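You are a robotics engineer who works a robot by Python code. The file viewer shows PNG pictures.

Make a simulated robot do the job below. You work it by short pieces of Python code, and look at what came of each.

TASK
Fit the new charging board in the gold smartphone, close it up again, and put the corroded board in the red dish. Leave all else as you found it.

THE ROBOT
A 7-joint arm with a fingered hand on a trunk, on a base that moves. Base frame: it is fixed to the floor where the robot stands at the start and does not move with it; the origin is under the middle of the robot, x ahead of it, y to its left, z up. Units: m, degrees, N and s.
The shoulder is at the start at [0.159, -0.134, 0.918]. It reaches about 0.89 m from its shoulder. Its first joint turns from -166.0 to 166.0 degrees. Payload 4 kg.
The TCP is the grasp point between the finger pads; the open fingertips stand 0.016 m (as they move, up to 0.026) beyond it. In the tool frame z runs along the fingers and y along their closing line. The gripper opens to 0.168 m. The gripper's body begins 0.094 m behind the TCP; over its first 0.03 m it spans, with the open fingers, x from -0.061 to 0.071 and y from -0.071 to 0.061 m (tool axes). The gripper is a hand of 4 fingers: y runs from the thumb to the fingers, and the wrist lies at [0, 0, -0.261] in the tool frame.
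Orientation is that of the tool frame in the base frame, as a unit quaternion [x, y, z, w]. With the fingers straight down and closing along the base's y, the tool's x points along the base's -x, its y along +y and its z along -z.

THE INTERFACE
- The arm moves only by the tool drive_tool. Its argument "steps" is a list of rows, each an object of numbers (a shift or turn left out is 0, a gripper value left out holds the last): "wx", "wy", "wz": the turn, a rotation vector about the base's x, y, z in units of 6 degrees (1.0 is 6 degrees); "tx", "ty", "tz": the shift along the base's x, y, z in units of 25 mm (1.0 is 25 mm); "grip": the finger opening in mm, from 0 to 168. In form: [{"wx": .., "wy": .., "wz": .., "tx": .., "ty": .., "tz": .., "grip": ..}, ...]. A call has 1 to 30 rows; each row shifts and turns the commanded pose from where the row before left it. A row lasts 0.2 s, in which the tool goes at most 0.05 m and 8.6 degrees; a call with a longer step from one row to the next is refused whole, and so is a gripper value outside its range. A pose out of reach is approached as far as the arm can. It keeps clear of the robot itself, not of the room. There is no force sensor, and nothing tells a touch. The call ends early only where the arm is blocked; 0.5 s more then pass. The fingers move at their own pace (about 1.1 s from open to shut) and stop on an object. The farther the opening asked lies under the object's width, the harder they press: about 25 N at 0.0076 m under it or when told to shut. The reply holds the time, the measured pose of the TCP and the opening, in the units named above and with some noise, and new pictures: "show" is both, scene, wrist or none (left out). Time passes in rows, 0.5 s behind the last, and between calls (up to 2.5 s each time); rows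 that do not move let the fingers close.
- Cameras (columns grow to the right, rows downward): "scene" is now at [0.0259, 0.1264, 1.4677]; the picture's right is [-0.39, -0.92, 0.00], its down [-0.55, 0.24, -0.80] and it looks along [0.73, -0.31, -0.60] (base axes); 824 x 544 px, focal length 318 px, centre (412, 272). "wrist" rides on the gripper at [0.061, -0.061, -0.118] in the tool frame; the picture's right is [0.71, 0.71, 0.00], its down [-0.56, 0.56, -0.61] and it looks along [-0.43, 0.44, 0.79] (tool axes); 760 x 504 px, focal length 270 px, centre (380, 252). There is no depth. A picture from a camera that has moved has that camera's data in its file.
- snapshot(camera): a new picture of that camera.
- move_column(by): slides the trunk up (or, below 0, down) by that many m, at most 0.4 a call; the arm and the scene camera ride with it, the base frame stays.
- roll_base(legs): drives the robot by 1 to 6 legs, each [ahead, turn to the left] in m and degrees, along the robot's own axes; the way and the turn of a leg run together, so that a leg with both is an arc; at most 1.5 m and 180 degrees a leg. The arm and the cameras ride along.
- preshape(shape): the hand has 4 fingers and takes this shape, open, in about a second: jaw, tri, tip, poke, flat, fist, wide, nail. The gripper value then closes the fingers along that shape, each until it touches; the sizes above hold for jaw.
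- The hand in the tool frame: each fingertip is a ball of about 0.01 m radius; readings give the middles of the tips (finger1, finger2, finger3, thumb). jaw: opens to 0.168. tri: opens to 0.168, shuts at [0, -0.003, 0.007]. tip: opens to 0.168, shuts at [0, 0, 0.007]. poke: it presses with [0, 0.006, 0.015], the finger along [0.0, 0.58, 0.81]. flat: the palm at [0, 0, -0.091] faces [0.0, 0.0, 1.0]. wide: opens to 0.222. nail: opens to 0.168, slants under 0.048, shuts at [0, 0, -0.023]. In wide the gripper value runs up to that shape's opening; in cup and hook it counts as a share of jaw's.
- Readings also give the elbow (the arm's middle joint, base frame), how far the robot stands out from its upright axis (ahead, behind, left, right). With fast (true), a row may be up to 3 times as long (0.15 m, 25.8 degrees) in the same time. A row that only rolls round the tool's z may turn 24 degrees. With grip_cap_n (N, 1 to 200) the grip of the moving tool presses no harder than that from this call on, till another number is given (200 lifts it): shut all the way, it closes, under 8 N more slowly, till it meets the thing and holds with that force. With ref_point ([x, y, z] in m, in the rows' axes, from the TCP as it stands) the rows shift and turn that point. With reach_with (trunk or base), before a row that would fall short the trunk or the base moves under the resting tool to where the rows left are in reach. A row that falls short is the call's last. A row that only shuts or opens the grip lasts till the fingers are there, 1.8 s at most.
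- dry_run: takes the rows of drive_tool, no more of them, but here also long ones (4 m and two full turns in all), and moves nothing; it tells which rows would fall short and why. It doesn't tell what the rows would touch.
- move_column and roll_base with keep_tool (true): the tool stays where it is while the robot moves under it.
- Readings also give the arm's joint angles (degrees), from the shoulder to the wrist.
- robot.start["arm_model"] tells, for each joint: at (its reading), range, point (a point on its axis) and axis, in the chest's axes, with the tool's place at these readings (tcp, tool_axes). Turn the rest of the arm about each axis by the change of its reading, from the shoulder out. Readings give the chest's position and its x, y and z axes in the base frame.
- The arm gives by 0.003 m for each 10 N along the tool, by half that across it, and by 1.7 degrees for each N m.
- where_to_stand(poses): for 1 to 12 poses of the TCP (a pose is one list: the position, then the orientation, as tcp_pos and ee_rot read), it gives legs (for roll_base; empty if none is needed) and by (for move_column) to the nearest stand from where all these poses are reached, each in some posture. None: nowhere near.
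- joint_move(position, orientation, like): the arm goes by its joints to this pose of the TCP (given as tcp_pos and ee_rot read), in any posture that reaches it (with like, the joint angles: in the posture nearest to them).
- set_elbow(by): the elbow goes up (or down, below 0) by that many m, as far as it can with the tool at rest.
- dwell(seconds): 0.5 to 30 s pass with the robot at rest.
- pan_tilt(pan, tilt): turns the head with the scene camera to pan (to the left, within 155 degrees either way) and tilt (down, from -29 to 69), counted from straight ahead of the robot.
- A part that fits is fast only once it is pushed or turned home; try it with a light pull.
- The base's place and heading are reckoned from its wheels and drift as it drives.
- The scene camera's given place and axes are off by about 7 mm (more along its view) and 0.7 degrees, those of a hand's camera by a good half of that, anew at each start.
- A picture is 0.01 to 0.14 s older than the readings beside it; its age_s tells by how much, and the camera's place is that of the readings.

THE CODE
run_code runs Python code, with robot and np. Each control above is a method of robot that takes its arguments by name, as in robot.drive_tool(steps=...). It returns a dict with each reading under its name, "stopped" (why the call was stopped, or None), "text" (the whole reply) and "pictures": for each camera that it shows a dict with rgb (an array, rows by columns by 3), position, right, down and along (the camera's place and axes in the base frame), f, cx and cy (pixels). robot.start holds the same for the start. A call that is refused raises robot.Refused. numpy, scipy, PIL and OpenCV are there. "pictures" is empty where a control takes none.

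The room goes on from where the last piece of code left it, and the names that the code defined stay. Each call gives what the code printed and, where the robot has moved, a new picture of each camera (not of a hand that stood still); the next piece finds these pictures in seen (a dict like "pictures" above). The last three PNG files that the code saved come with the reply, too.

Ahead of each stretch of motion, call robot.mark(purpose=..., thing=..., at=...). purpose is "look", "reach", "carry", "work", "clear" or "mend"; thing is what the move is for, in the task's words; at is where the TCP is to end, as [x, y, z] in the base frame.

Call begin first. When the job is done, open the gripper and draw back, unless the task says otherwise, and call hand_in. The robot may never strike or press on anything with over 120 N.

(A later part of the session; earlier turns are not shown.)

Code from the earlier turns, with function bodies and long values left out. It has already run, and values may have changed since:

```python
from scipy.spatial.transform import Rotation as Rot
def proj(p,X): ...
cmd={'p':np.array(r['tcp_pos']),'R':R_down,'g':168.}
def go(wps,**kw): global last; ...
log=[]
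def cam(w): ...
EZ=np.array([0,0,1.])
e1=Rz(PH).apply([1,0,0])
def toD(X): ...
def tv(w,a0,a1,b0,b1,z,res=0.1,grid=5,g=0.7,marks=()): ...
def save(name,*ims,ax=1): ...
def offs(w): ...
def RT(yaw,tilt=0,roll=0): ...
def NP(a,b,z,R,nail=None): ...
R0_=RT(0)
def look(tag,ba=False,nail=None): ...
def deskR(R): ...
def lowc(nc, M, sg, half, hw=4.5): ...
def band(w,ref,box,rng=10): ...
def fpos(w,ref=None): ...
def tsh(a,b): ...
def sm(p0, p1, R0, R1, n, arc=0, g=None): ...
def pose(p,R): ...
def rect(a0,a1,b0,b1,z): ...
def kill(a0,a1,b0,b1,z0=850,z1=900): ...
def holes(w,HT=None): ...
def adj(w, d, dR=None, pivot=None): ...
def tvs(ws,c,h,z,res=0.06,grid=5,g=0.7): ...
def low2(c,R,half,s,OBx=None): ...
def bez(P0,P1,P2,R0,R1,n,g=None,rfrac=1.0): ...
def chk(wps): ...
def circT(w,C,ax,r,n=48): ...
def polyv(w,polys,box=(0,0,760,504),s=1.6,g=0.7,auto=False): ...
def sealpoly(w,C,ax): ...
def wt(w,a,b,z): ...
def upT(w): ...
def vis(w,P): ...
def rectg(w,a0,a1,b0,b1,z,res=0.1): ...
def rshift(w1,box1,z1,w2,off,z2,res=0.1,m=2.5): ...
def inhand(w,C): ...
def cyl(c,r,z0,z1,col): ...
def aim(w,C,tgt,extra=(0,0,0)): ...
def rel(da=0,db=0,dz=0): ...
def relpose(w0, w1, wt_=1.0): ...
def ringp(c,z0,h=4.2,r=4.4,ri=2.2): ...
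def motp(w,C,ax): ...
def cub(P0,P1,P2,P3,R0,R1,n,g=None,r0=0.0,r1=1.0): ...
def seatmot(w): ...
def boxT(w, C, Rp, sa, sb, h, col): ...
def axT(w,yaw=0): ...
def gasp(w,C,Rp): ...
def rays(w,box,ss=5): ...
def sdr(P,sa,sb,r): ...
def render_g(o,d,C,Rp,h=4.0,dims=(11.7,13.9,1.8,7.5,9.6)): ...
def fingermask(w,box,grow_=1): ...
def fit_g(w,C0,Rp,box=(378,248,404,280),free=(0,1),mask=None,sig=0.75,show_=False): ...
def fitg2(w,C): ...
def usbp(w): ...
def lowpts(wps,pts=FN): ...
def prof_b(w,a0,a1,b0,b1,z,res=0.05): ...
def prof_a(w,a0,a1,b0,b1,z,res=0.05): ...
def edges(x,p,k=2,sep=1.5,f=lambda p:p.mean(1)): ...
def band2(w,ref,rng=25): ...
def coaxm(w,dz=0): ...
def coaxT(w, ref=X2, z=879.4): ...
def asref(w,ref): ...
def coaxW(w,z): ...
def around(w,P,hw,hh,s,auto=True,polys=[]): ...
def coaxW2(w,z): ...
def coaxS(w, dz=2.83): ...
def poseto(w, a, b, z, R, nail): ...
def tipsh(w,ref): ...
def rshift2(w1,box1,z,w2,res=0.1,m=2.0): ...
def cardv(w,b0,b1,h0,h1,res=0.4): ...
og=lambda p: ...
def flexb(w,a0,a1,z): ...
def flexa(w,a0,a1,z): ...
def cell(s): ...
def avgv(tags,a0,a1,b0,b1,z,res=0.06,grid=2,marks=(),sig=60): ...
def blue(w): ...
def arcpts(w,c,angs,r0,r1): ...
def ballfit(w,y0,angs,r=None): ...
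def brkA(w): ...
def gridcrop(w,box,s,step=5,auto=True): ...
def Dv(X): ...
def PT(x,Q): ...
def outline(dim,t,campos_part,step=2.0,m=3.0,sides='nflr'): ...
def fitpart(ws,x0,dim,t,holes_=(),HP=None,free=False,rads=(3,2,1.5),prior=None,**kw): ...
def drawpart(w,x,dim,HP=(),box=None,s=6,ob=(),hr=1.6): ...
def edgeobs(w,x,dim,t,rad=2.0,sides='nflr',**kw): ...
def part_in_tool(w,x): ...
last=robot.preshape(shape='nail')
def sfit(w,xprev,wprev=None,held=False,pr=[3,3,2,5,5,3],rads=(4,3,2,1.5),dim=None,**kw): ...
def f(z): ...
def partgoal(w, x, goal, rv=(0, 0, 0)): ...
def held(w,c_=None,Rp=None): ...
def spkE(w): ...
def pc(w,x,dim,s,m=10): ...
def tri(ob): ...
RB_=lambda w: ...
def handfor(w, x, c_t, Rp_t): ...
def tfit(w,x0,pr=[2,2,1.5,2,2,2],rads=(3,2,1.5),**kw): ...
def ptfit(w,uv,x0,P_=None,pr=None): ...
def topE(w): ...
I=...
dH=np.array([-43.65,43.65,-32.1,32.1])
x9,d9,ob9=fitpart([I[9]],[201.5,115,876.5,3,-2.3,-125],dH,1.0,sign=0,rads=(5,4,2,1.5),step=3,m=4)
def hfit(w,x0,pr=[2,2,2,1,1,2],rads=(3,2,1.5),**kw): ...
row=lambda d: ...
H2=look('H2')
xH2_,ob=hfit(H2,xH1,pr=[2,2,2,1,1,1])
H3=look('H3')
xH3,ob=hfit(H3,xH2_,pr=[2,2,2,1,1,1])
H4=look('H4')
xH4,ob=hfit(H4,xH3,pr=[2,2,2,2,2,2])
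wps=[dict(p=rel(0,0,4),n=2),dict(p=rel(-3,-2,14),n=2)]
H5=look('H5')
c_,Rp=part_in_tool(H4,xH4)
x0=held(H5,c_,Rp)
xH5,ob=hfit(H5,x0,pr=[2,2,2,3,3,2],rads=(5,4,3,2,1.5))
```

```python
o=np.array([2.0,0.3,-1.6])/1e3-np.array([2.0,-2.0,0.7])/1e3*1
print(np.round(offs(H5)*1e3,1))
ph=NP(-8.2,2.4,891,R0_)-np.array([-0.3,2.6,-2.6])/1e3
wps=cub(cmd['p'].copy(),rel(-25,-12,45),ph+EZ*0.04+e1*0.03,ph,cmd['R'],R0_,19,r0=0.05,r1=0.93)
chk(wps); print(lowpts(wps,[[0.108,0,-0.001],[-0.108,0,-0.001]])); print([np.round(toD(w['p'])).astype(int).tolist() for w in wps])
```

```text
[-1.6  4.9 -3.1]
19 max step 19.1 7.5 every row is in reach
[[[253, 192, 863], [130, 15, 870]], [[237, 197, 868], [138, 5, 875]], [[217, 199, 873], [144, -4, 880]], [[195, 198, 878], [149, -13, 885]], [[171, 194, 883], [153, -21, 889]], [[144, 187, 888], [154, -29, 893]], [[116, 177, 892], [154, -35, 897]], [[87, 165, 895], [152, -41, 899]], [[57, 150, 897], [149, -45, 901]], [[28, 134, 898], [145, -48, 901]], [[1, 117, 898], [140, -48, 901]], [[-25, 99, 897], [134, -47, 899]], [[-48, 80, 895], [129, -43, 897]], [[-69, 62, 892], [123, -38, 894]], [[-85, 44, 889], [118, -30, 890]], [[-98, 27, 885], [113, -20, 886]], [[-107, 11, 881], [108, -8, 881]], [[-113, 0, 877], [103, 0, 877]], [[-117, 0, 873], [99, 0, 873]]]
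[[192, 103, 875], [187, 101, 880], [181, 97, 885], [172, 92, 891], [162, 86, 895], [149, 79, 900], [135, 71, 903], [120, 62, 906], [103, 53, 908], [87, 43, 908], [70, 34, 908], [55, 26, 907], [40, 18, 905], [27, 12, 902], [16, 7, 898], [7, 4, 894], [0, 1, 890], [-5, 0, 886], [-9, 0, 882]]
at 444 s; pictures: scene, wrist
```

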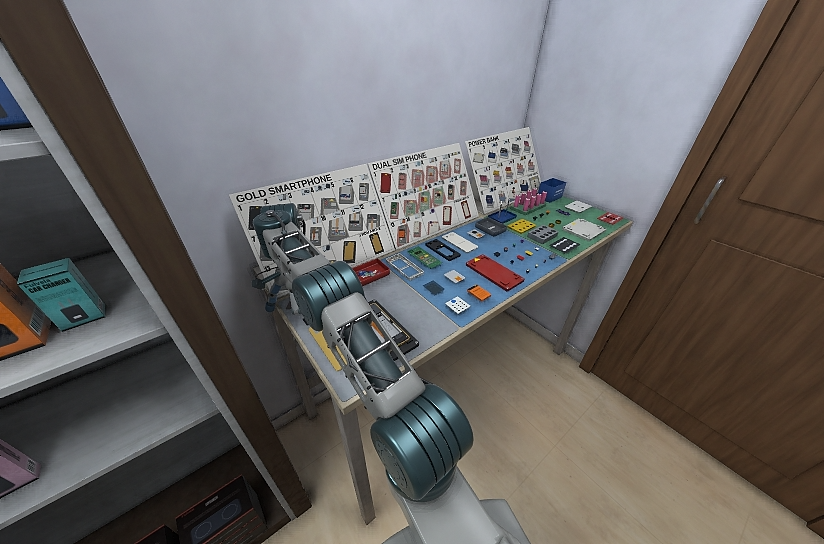

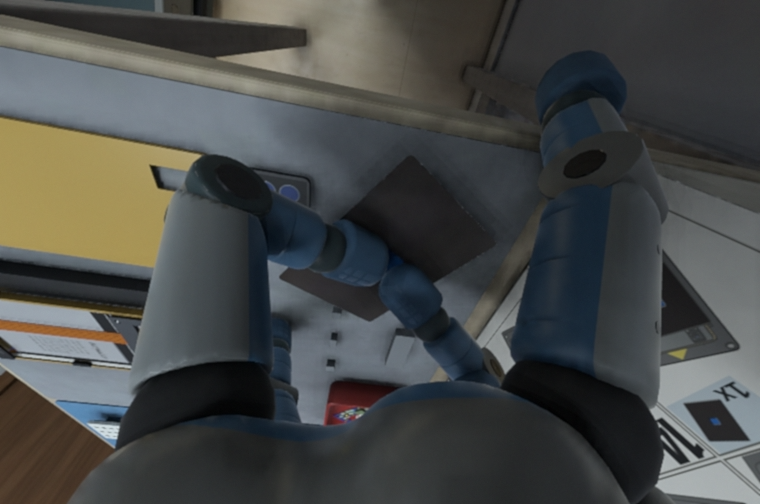

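```python
_go=go
def go(wps,**kw):
    r=_go(wps,**kw); m=[l for l in r['text'].split('\n') if 'out of reach' in l or 'short' in l or 'blocked' in l]
    if m: print('!!',m); cmd.update(p=np.array(r['tcp_pos'])-np.array([2,1,-1.5])/1e3,R=Rot.from_quat(r['ee_rot']))
    return r
go(wps,grip_cap_n=2)
H6=look('H6'); print(last['opening'],last['fingertips'])
c_,Rp=part_in_tool(H5,xH5); x0=held(H6,c_,Rp); x0[3]*=0.6
xH6,ob=hfit(H6,x0,pr=[2,2,1,4,3,2],rads=(5,4,3,2,1.5))
save('a.png',drawpart(H6,xH6,dH,ob=ob,s=4.3),pc(H6,xH6,dH,4))
```

```text
t 447.8 stopped None tcp [0.5594, -0.0205, 0.8809] err mm [-0.4  2.  -0.9] rot err [ 0.13 -0.1   0.02] open 0.0034 tips [0.0002, 0.0105, -0.0224] [-0.0002, -0.0124, -0.0232] q [18.6, -24.0, 9.0, 110.5, -0.1, 60.4, -99.3]
H6 n 17 19 sd [0.13 0.2  0.19] nail [ -8.19   1.91 893.19] p-cmd [-0.16  2.14 -0.41] R-cmd [ 0.02 -0.02  0.02]
0.0034 [[0.1149, 0.0002, -0.0064], [0.0002, 0.0105, -0.0224], [-0.1165, 0.0003, -0.0062], [-0.0002, -0.0124, -0.0232]]
fit [-10.08   1.43 894.6   -5.04   0.66  -0.68] sd [0.05 0.1  0.14 0.14 0.13 0.09] n 61 {'n': 15, 'f': 19, 'r': 11, 'l': 16} res 0.1
   H6 in tool [  1.89  -0.48 -13.21] [5.05 0.69 0.7 ]
at 448 s; pictures: scene, wrist, a.png
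```

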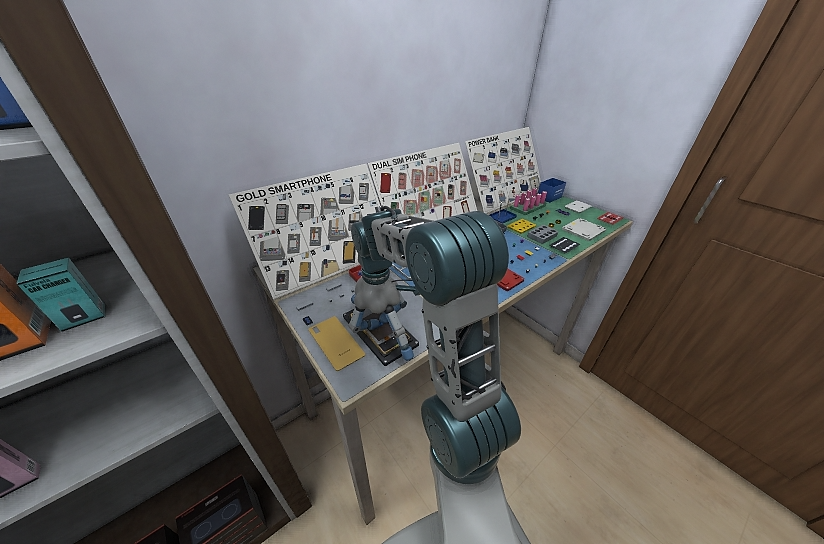

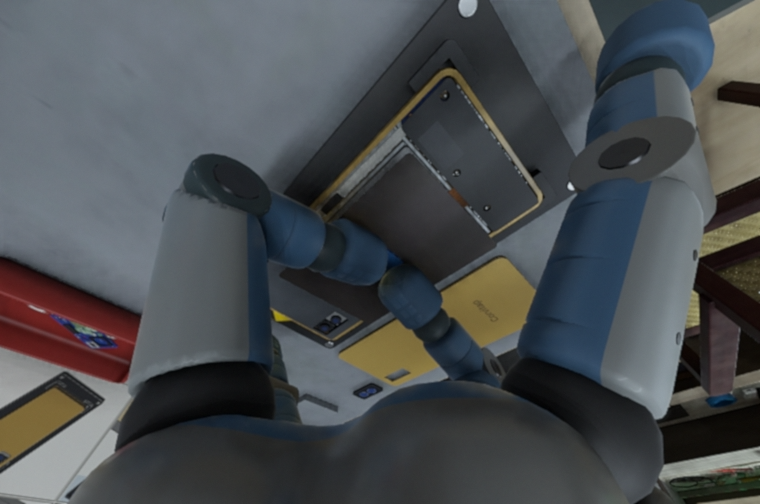

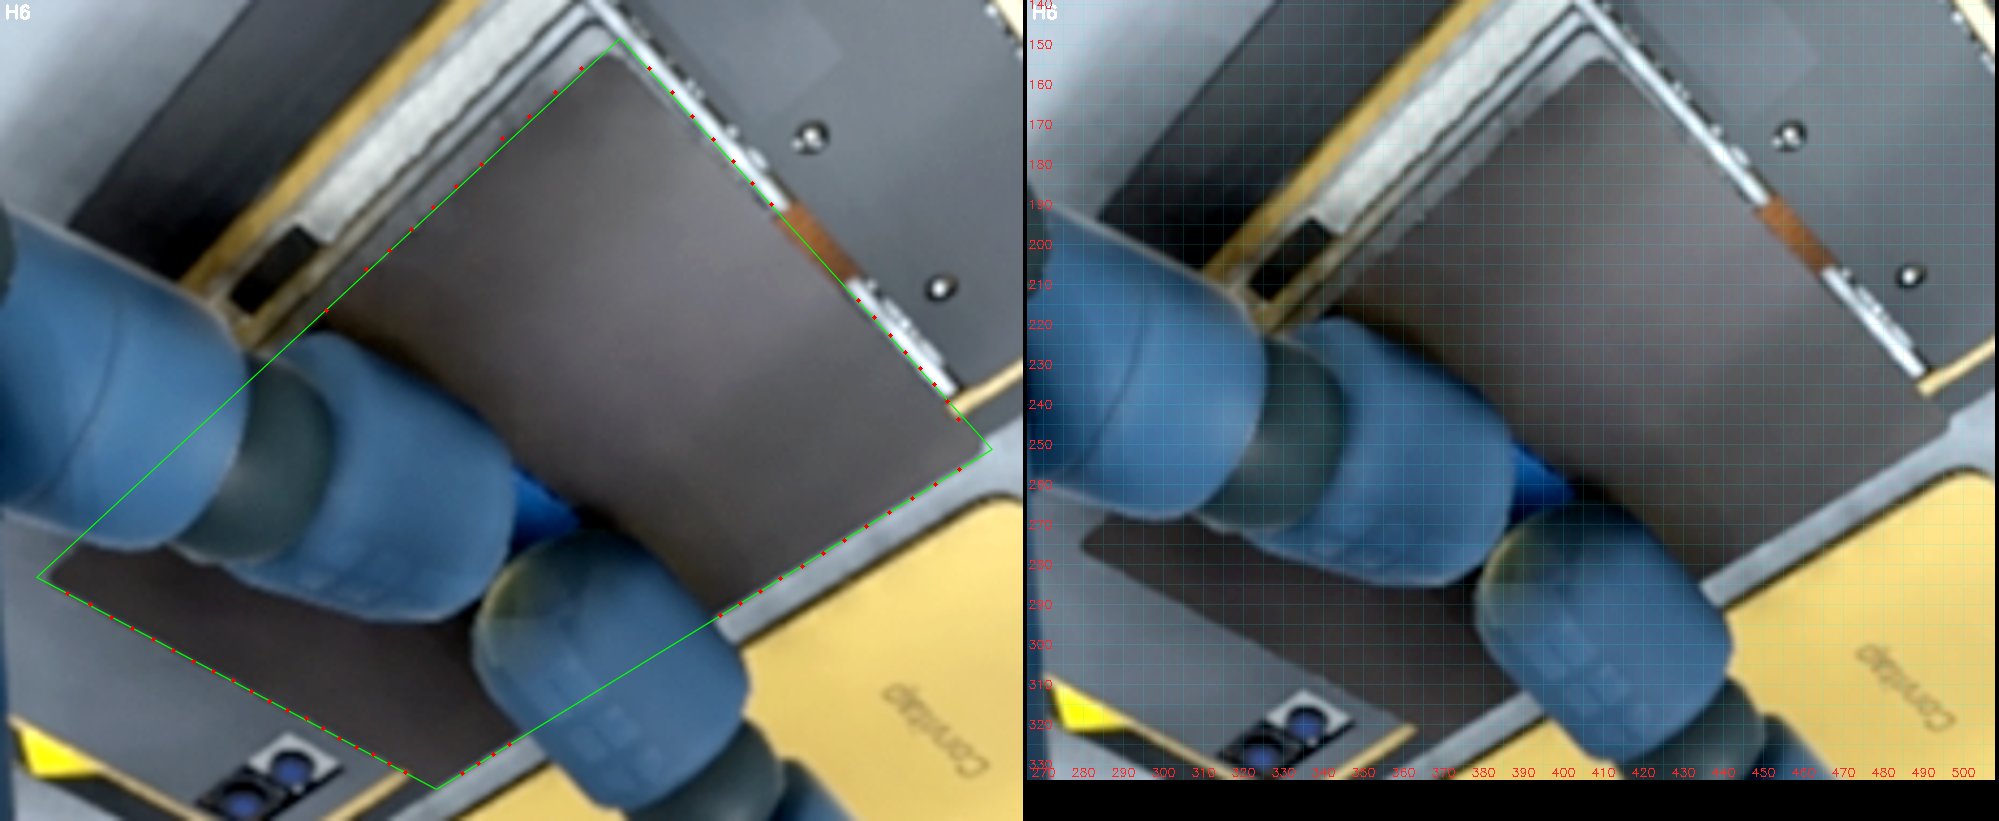

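```python
HC=[np.array([dH[i],dH[j],0.]) for i,j in((0,2),(0,3),(1,3),(1,2))]
for w,x in((H5,xH5),(I[9],x9)): print(w['tag'],np.round(proj(cam(w),Dv(PT(x,HC))),1).tolist())
x1=ptfit(H6,[(410.3,152.0),(497.8,245.0),None,(277.2,275.0)],xH6,P_=HC,pr=[2,2,1,2,2,2])
xH6,ob=hfit(H6,x1,pr=[1,1,0.7,2,2,1],rads=(1.2,1.0))
save('a.png',drawpart(H6,xH6,dH,ob=ob,s=7))
```

```text
H5 [[411.5, 154.3], [496.4, 244.6], [369.8, 322.3], [277.3, 277.7]]
sheet_over [[407.4, 153.0], [495.6, 249.0], [369.2, 329.3], [278.3, 275.9]]
[ -9.58   1.51 893.87  -6.07   1.95  -0.19] res 0.07
fit [ -9.73   1.65 894.64  -5.47   1.68   0.4 ] sd [0.09 0.11 0.18 0.18 0.18 0.13] n 48 {'n': 10, 'f': 10, 'r': 12, 'l': 16} res 0.12
   H6 in tool [  1.55  -0.26 -13.25] [ 5.49  1.71 -0.38]
at 448 s; pictures: a.png
```

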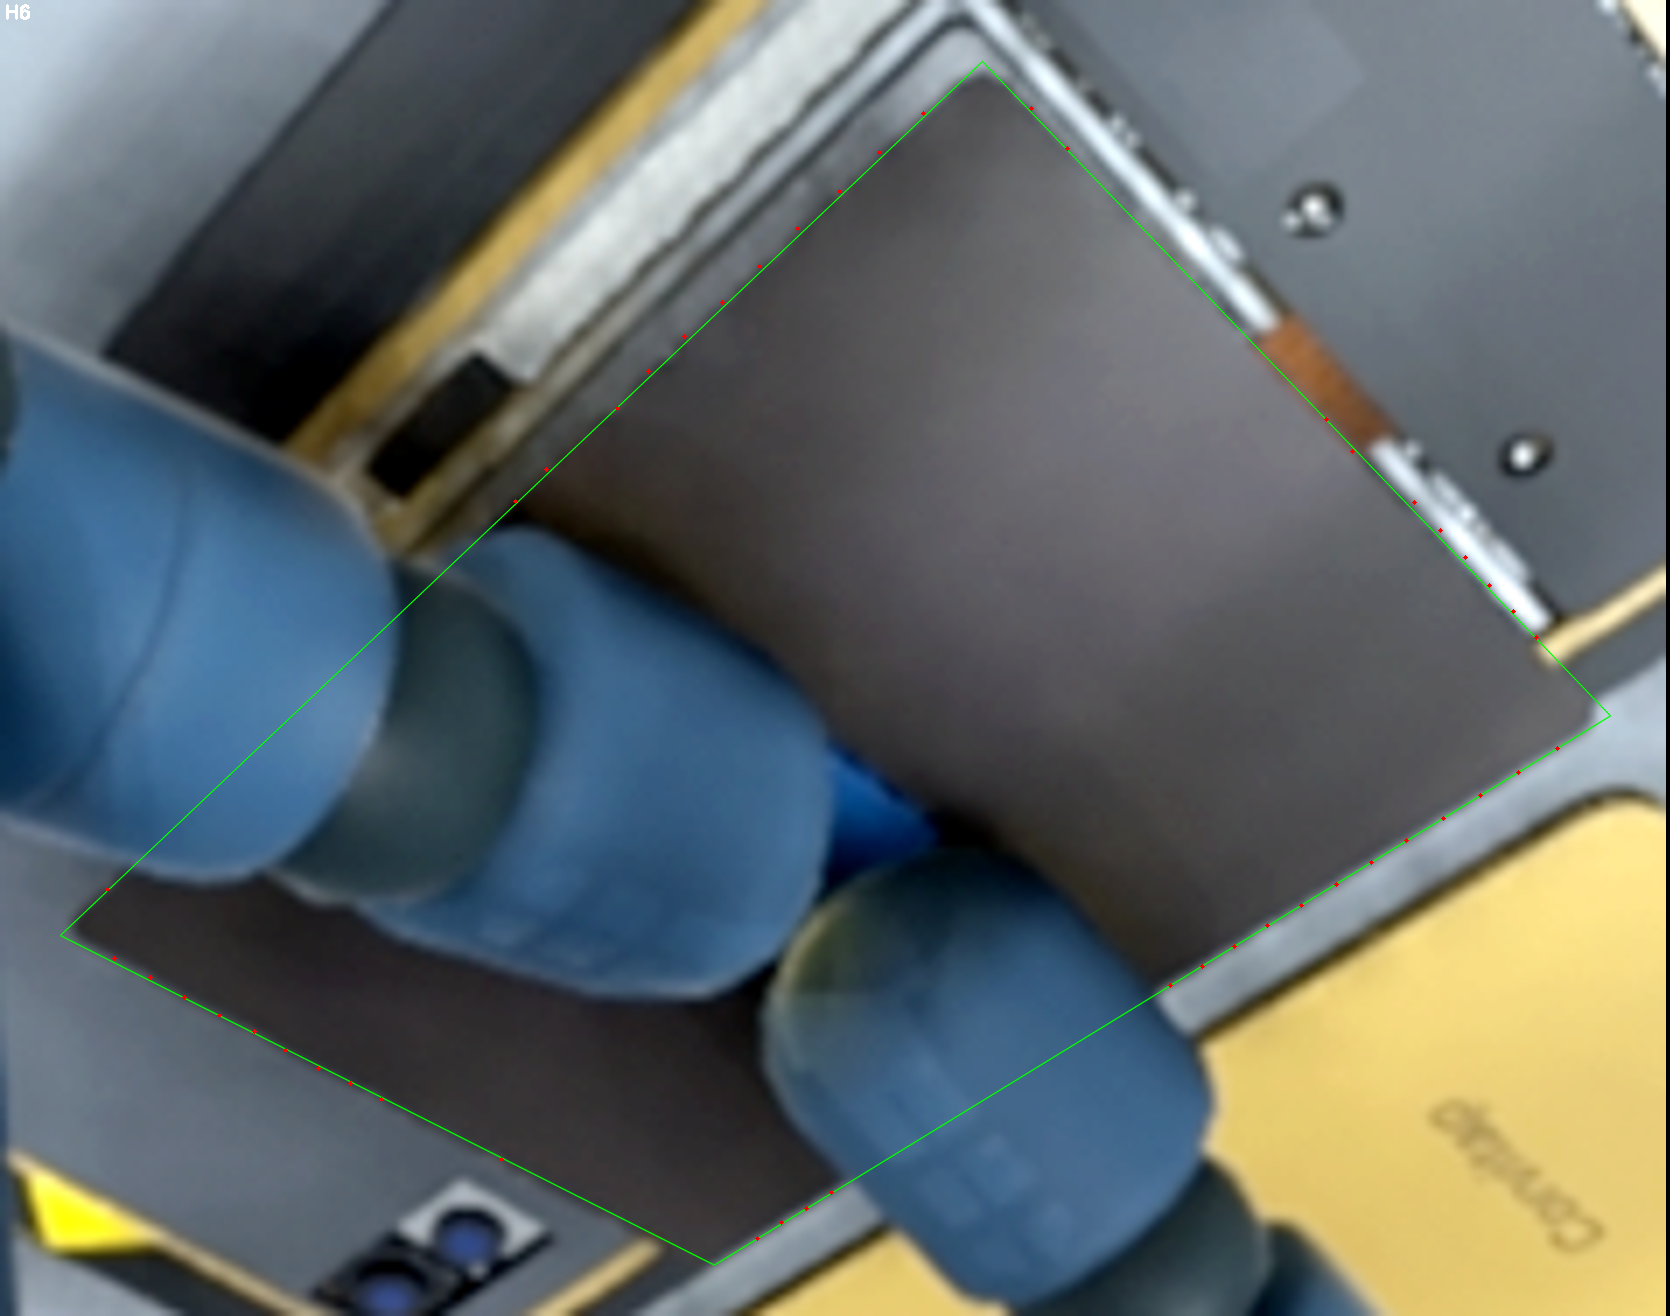

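```python
xa=np.array([-9.6,1.55,894.2,-5.7,1.4,-0.2]); cH,RpH=part_in_tool(H6,xa)
tg=partgoal(H6,xa,(-8.47,2.3,884.3),(0,0.6,-0.1)); tg['n']=4
go([tg])
H7=look('H7'); print(last['opening'],last['fingertips']); print(np.round(held(H7,cH,RpH),2))
xH7,ob=hfit(H7,held(H7,cH,RpH),pr=[0.7,0.7,0.5,1,1,0.7],rads=(1.2,1.0))
save('a.png',drawpart(H7,held(H7,cH,RpH),dH,s=4.3),drawpart(I[1],[-8.47,2.43,881.1,-0.3,0,-0.1],dH,s=4.3))
```

```text
t 449.1 stopped None tcp [0.5593, -0.019, 0.8727] err mm [-1.3  1.3  0.7] rot err [ 0.09 -0.02 -0.26] open 0.0034 tips [0.0002, 0.0105, -0.0224] [-0.0002, -0.0124, -0.0232] q [20.9, -20.7, 11.1, 110.2, -11.4, 58.9, -95.1]
H7 n 10 24 sd [0.22 0.33 0.27] nail [ -7.81   1.62 883.43] p-cmd [-0.64  0.86 -0.33] R-cmd [ 0.09  0.15 -0.17]
0.0034 [[0.1149, 0.0002, -0.0064], [0.0002, 0.0105, -0.0224], [-0.119, 0.0002, -0.0082], [-0.0002, -0.0124, -0.0232]]
[ -9.23   1.17 884.38   0.11   0.75  -0.29]
fit [ -8.99   1.74 884.03   1.03   0.31   0.03] sd [0.1  0.35 0.4  0.52 0.28 0.13] n 46 {'n': 19, 'f': 11, 'r': 12, 'l': 4} res 0.11
   H7 in tool [  1.18   0.18 -12.41] [ 4.8   1.   -0.11]
at 449 s; pictures: scene, wrist
```

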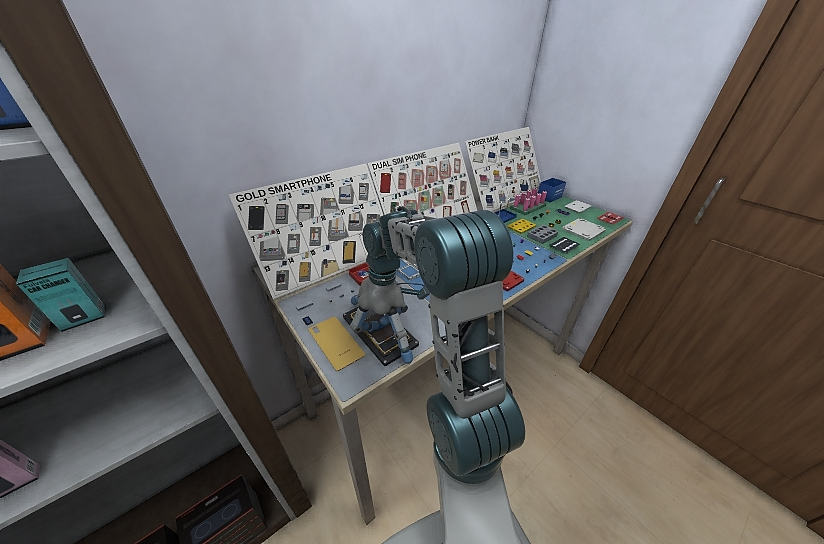

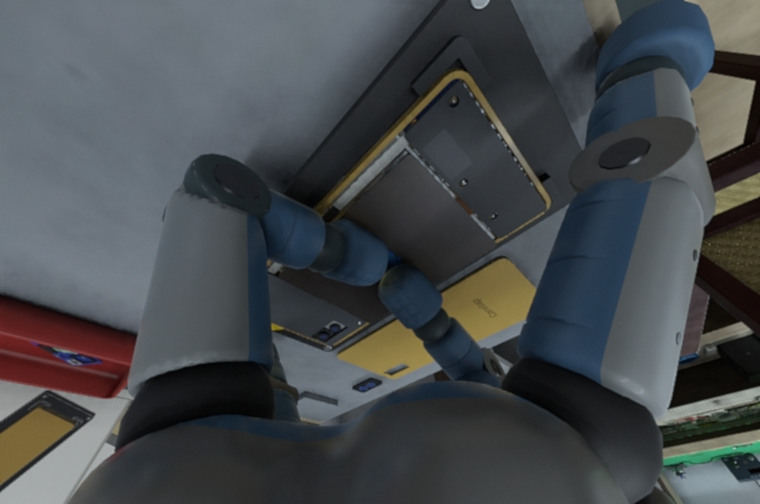

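```python
def chkpose(ref,w):
    out=[rshift2(ref,b,z,w) for b,z in(((-84,-74,-41,-30),879.8),((-84,-74,29,40),879.8),((-76,-70,-35,-28),881.4),((-62.5,-56,-8,-1),881.4),((-62.5,-56,16,23),881.4),((50,62,16,29),881.3))]
    return out
for w in(H6,H7): print(w['tag'],chkpose(I[1],w))
save('a.png',tv(I[1],-85,50,-42,42,880.2,0.14,5),tv(H7,-85,50,-42,42,880.2,0.14,5),tv(H7,-85,50,-42,42,883.3,0.14,5))
```

```text
H6 [(-0.14, 0.0, 0.91), (-0.12, 0.21, 0.99), (0.05, -0.29, 0.73), (1.71, -0.3, 0.45), (0.01, 0.37, 0.88), (0.39, 0.25, 0.98)]
H7 [(-0.1, -0.16, 0.89), (-0.12, 0.03, 0.94), (-0.09, -0.46, 0.71), (-0.03, 0.23, 0.49), (0.12, 0.14, 0.91), (-0.16, -0.25, 0.95)]
at 449 s; pictures: a.png
```

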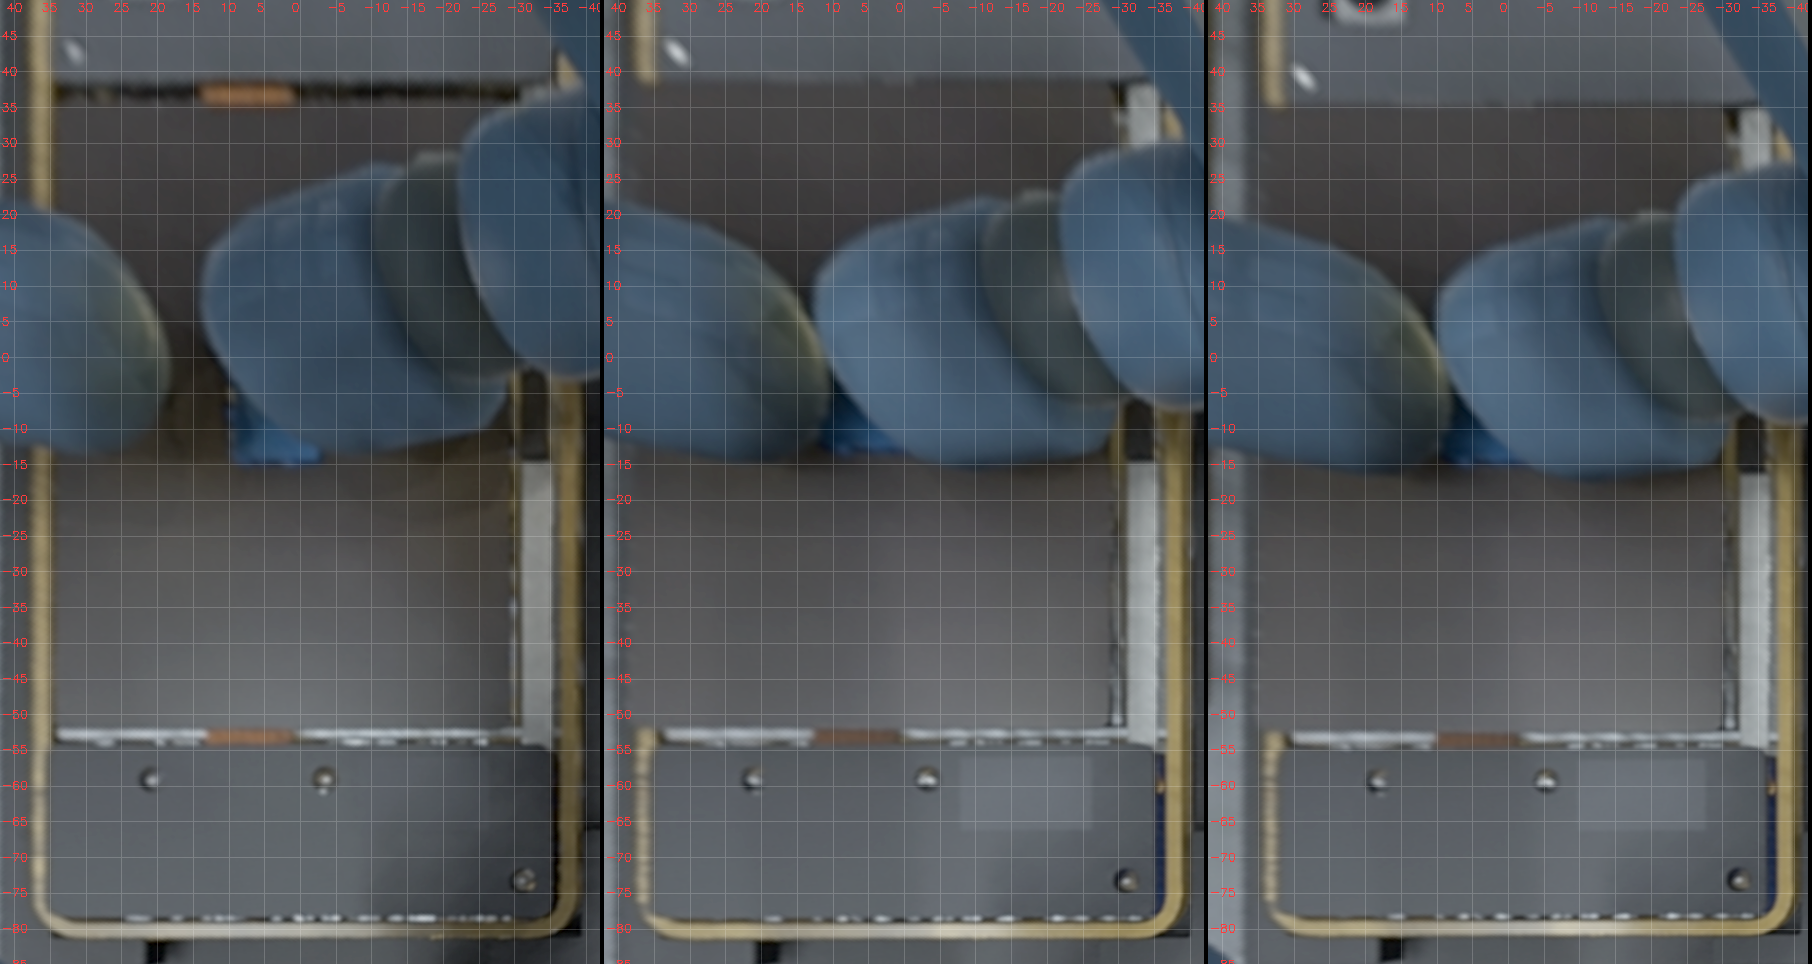

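```python
go([dict(p=rel(0.35,0.4,-1),n=1),dict(p=rel(0.35,0.4,-3.8),n=2)])
H8=look('H8'); print(last['opening'],last['fingertips']); print(np.round(held(H8,cH,RpH),2)); print(chkpose(I[1],H8))
def shE(w,z=880.2):
    m=lambda p:p.mean(1)
    return dict(near=[round(float(edges(*prof_a(w,-53.2,-49,b0,b1,z),k=1,f=f)[0][0]),2) for b0,b1,f in((18,30,m),(3,11,og),(-25,-10,m))],far=round(float(edges(*prof_a(w,33,37,4,10,z),k=1,f=og)[0][0]),2),left=[round(float(edges(*prof_b(w,a0,a1,31.5,35.8,z),k=1,f=og)[0][0]),2) for a0,a1 in((-48,-35),(-30,-18),(24,33))],tab=[round(float(edges(*prof_a(w,-18,-12.5,5,8,z+1),k=1,f=og)[0][0]),2),round(float(edges(*prof_b(w,-14,-12,6,12,z+1),k=1,f=og)[0][0]),2)])
for w in(I[0],I[1],I[3],H8): print(w['tag'],shE(w))
save('a.png',tv(I[1],-60,50,-42,42,880.2,0.12,5),tv(H8,-60,50,-42,42,880.2,0.12,5))
```

```text
t 450.0 stopped None tcp [0.5604, -0.0175, 0.8682] err mm [-0.4  2.3 -0. ] rot err [ 0.2   0.1  -0.13] open 0.0034 tips [0.0002, 0.0105, -0.0224] [0.0003, -0.0112, -0.0235] q [20.8, -20.8, 11.6, 110.4, -11.2, 58.3, -95.2]
H8 n 9 25 sd [0.24 0.34 0.31] nail [ -7.29   2.79 879.72] p-cmd [-0.67  1.65 -0.24] R-cmd [ 0.15  0.16 -0.19]
0.0034 [[0.1149, 0.0002, -0.0064], [0.0002, 0.0105, -0.0224], [-0.119, 0.0002, -0.0082], [0.0003, -0.0112, -0.0235]]
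[ -8.71   2.33 880.67   0.17   0.74  -0.31]
[(-0.14, -0.01, 0.91), (-0.1, 0.11, 0.94), (0.0, -0.23, 0.81), (1.38, -0.4, 0.52), (-0.14, 0.17, 0.86), (-0.38, -0.23, 0.96)]
inside0 {'near': [-52.0, -52.05, -51.95], 'far': 35.45, 'left': [34.95, 34.95, 34.9], 'tab': [-15.15, 9.1]}
sheet_hover {'near': [-52.15, -52.2, -52.1], 'far': 35.45, 'left': [34.9, 34.85, 34.7], 'tab': [-15.5, 9.0]}
sheet_d2 {'near': [-52.2, -52.25, -52.15], 'far': 35.35, 'left': [34.85, 34.8, 34.75], 'tab': [-15.4, 9.3]}
H8 {'near': [-52.2, -52.35, -52.35], 'far': 35.25, 'left': [34.95, 34.9, 34.7], 'tab': [-15.8, 8.55]}
at 450 s; pictures: scene, wrist, a.png
```

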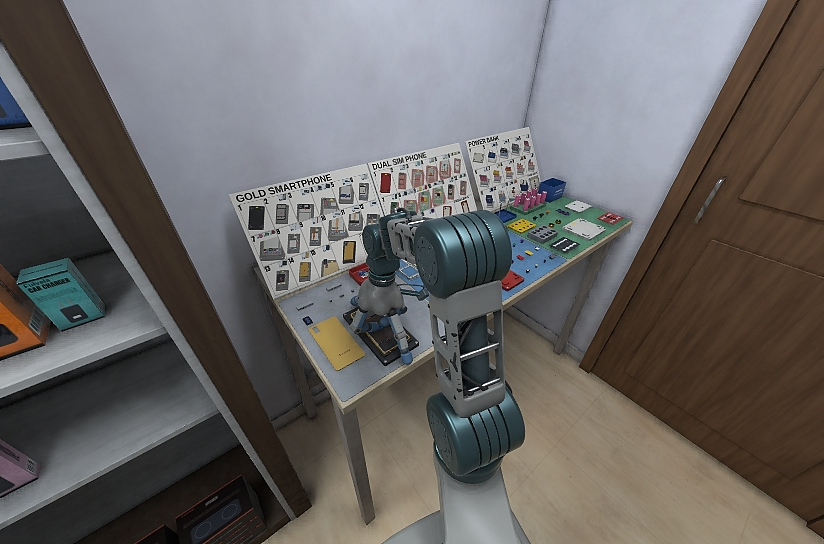

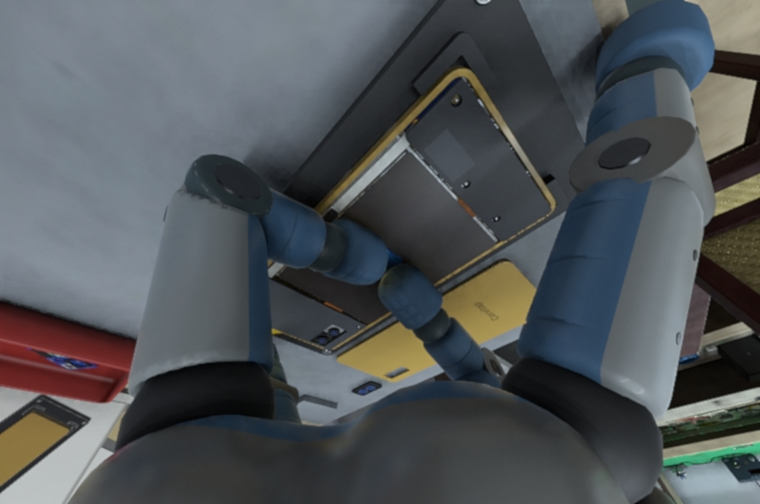

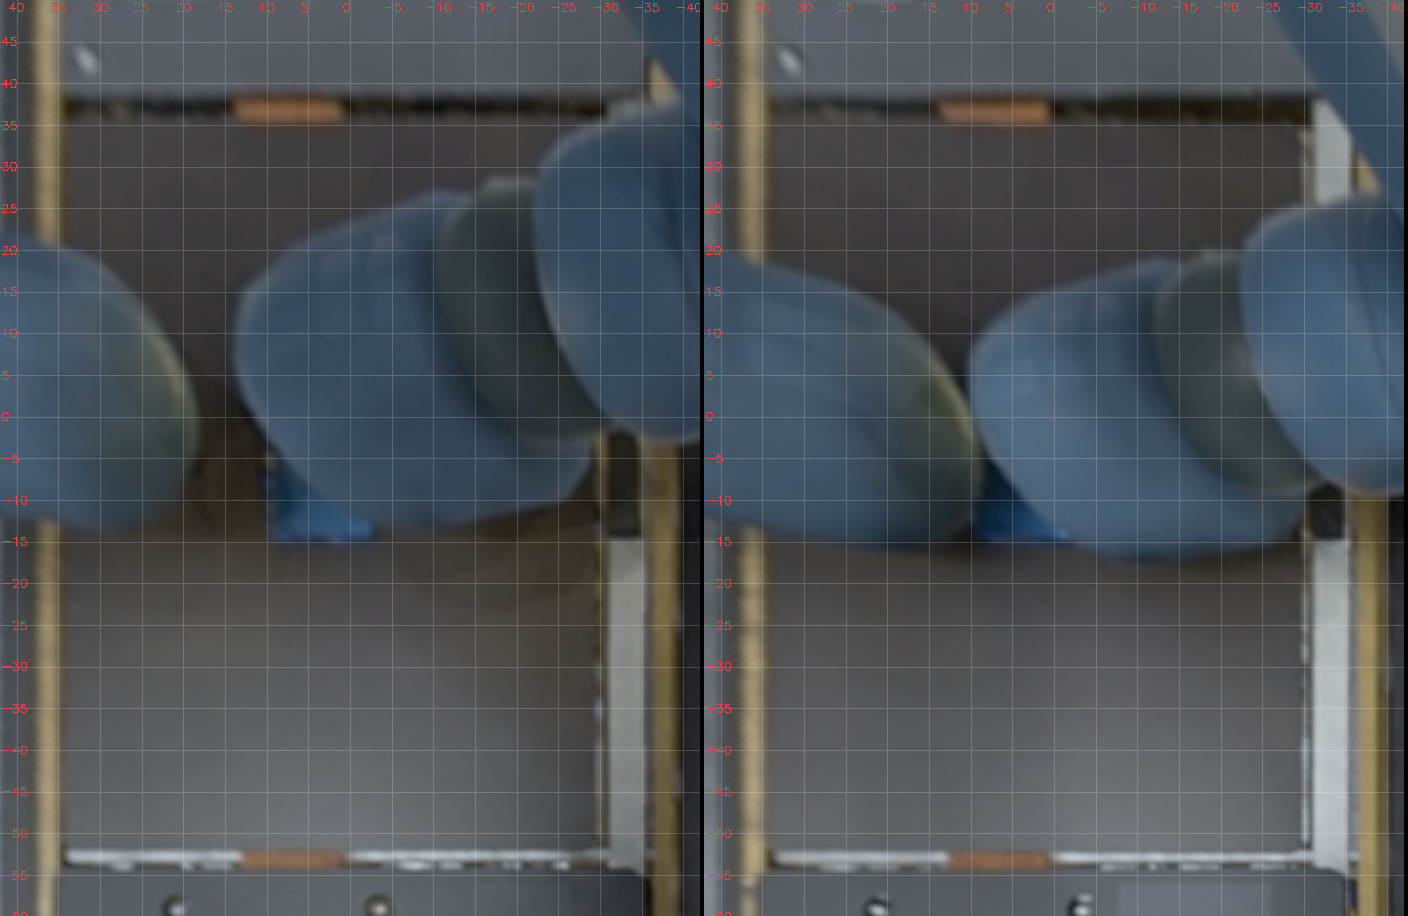

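```python
robot.mark(purpose='work',thing='charging coil sheet',at=np.round(H8['p']-EZ*0.001,4).tolist())
p0=cmd['p'].copy()
go([dict(p=rel(0,0,-5.8),n=3)])
H9=look('H9'); print(last['opening'],last['fingertips']); print(shE(H9))
```

```text
t 450.7 stopped None tcp [0.5601, -0.0174, 0.867] err mm [-0.7  2.4  4.6] rot err [ 0.21 -0.01 -0.14] open 0.0054 tips [-0.0003, 0.0119, -0.0236] [0.0002, -0.0103, -0.025] q [20.8, -20.8, 11.9, 110.5, -11.0, 57.8, -95.4]
H9 n 13 24 sd [0.06 0.07 0.25] nail [ -7.22   2.4  877.98] p-cmd [-0.48  1.29  3.82] R-cmd [ 0.12  0.03 -0.21]
0.0054 [[0.1158, 0.0, -0.0059], [-0.0003, 0.0119, -0.0236], [-0.119, 0.0002, -0.0082], [0.0002, -0.0103, -0.025]]
{'near': [-52.2, -52.3, -52.35], 'far': 35.2, 'left': [34.85, 34.8, 34.55], 'tab': [-15.7, 8.9]}
at 451 s; pictures: scene, wrist
```

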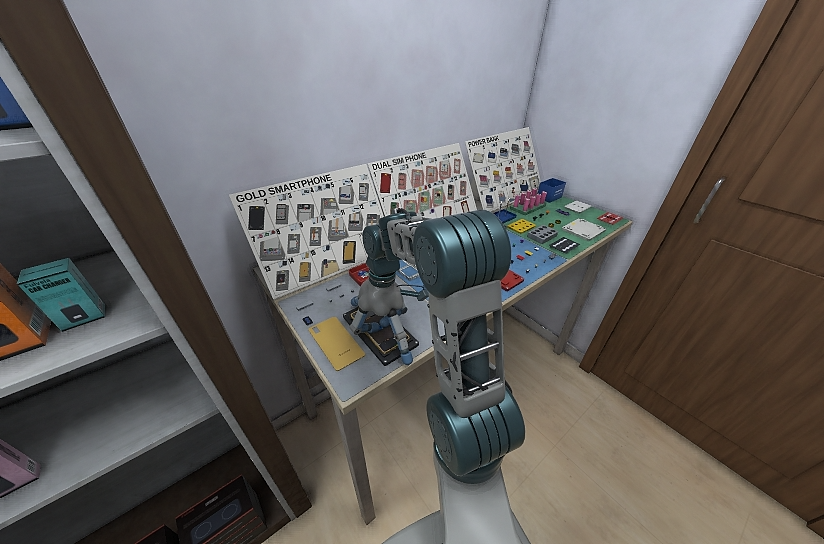

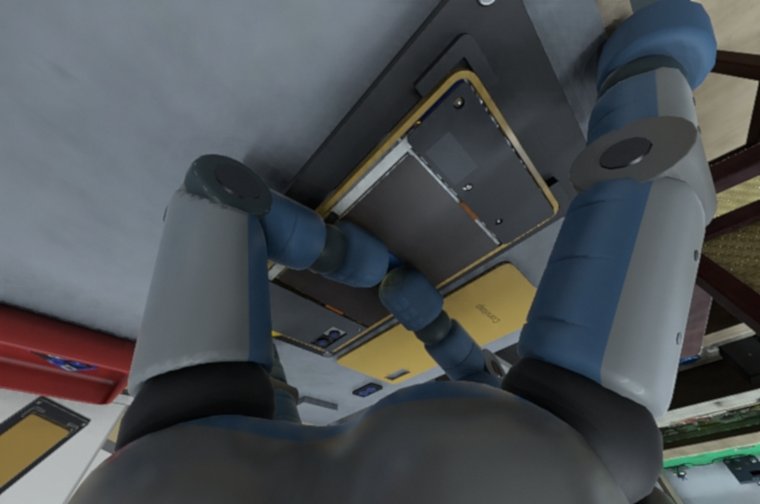

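```python
LT={w['tag']:w for w in log}
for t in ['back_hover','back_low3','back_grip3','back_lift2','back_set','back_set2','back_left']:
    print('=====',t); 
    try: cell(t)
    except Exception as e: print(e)
for t in ['back_hover','back_low','back_grip','back_low2','back_grip2','back_lift','back_low3','back_grip3','back_lift2','back_set','back_set2','back_left']:
    w=LT[t]; print(t,np.round(toD(w['p']),2),np.round((RT(0).inv()*w['R']).as_rotvec(degrees=True),2),w.get('shape'),[k for k in w.keys()][:0])
print(list(LT['back_grip3'].keys()))
print(cmd,last.keys())
```

```text
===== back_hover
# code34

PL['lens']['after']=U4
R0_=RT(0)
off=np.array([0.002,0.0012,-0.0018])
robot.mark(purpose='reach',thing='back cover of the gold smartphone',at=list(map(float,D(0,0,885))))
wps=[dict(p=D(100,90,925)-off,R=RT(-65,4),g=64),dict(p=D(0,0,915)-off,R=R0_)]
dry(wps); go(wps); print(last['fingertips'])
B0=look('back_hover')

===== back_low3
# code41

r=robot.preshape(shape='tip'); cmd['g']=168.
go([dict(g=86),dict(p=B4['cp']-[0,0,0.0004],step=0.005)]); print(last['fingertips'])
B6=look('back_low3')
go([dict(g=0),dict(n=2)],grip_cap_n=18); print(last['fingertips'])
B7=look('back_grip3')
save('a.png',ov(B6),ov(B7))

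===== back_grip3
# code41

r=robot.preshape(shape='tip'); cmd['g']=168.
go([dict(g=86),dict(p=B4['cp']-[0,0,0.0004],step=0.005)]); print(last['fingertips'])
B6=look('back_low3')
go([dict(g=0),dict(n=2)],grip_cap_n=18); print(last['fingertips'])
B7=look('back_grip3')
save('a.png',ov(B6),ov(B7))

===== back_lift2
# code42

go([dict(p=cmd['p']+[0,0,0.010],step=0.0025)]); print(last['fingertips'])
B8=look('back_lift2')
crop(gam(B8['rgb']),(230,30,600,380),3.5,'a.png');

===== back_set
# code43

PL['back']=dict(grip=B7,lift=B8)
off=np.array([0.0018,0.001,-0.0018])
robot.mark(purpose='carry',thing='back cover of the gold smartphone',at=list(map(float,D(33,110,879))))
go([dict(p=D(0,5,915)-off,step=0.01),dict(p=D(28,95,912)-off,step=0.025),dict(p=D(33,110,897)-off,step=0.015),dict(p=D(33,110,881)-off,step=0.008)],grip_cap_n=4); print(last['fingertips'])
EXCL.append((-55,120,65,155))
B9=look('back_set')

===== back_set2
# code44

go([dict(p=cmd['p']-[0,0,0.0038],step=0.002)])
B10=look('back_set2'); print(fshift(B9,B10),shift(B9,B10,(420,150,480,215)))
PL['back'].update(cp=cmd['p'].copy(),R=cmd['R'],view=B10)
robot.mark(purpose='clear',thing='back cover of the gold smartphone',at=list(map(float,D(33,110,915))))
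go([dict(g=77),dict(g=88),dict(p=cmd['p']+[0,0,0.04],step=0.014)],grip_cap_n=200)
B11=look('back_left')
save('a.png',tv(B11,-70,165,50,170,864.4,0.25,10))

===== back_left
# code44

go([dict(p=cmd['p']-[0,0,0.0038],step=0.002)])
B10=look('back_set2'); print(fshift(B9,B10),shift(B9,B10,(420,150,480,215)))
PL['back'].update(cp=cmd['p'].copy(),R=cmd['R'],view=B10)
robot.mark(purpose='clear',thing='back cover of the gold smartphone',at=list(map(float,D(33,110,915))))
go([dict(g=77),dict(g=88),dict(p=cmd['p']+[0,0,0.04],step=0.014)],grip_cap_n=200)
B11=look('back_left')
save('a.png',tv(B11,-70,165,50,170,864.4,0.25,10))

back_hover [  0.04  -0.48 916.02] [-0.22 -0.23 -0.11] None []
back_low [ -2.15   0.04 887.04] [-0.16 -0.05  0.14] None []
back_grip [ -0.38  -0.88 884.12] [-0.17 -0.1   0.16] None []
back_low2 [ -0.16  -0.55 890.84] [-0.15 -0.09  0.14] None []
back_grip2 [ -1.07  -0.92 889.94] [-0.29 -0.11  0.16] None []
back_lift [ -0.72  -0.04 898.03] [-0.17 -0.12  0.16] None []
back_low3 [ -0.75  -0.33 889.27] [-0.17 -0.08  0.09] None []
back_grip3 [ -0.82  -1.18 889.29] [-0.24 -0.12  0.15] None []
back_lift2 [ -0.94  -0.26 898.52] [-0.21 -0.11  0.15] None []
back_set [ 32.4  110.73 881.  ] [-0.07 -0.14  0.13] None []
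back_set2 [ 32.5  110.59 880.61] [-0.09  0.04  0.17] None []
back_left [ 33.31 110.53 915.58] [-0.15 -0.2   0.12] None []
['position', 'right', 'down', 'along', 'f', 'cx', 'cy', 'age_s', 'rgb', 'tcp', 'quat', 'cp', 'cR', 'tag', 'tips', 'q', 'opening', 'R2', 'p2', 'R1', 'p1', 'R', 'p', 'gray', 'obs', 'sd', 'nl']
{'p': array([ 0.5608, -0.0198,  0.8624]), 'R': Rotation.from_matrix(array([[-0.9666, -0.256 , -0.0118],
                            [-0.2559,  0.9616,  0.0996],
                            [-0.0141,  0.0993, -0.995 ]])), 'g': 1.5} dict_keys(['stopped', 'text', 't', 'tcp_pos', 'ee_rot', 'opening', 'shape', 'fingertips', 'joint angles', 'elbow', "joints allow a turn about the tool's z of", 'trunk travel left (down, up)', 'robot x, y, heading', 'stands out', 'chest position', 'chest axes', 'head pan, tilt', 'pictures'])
at 451 s; pictures: none, as the robot has not moved
```

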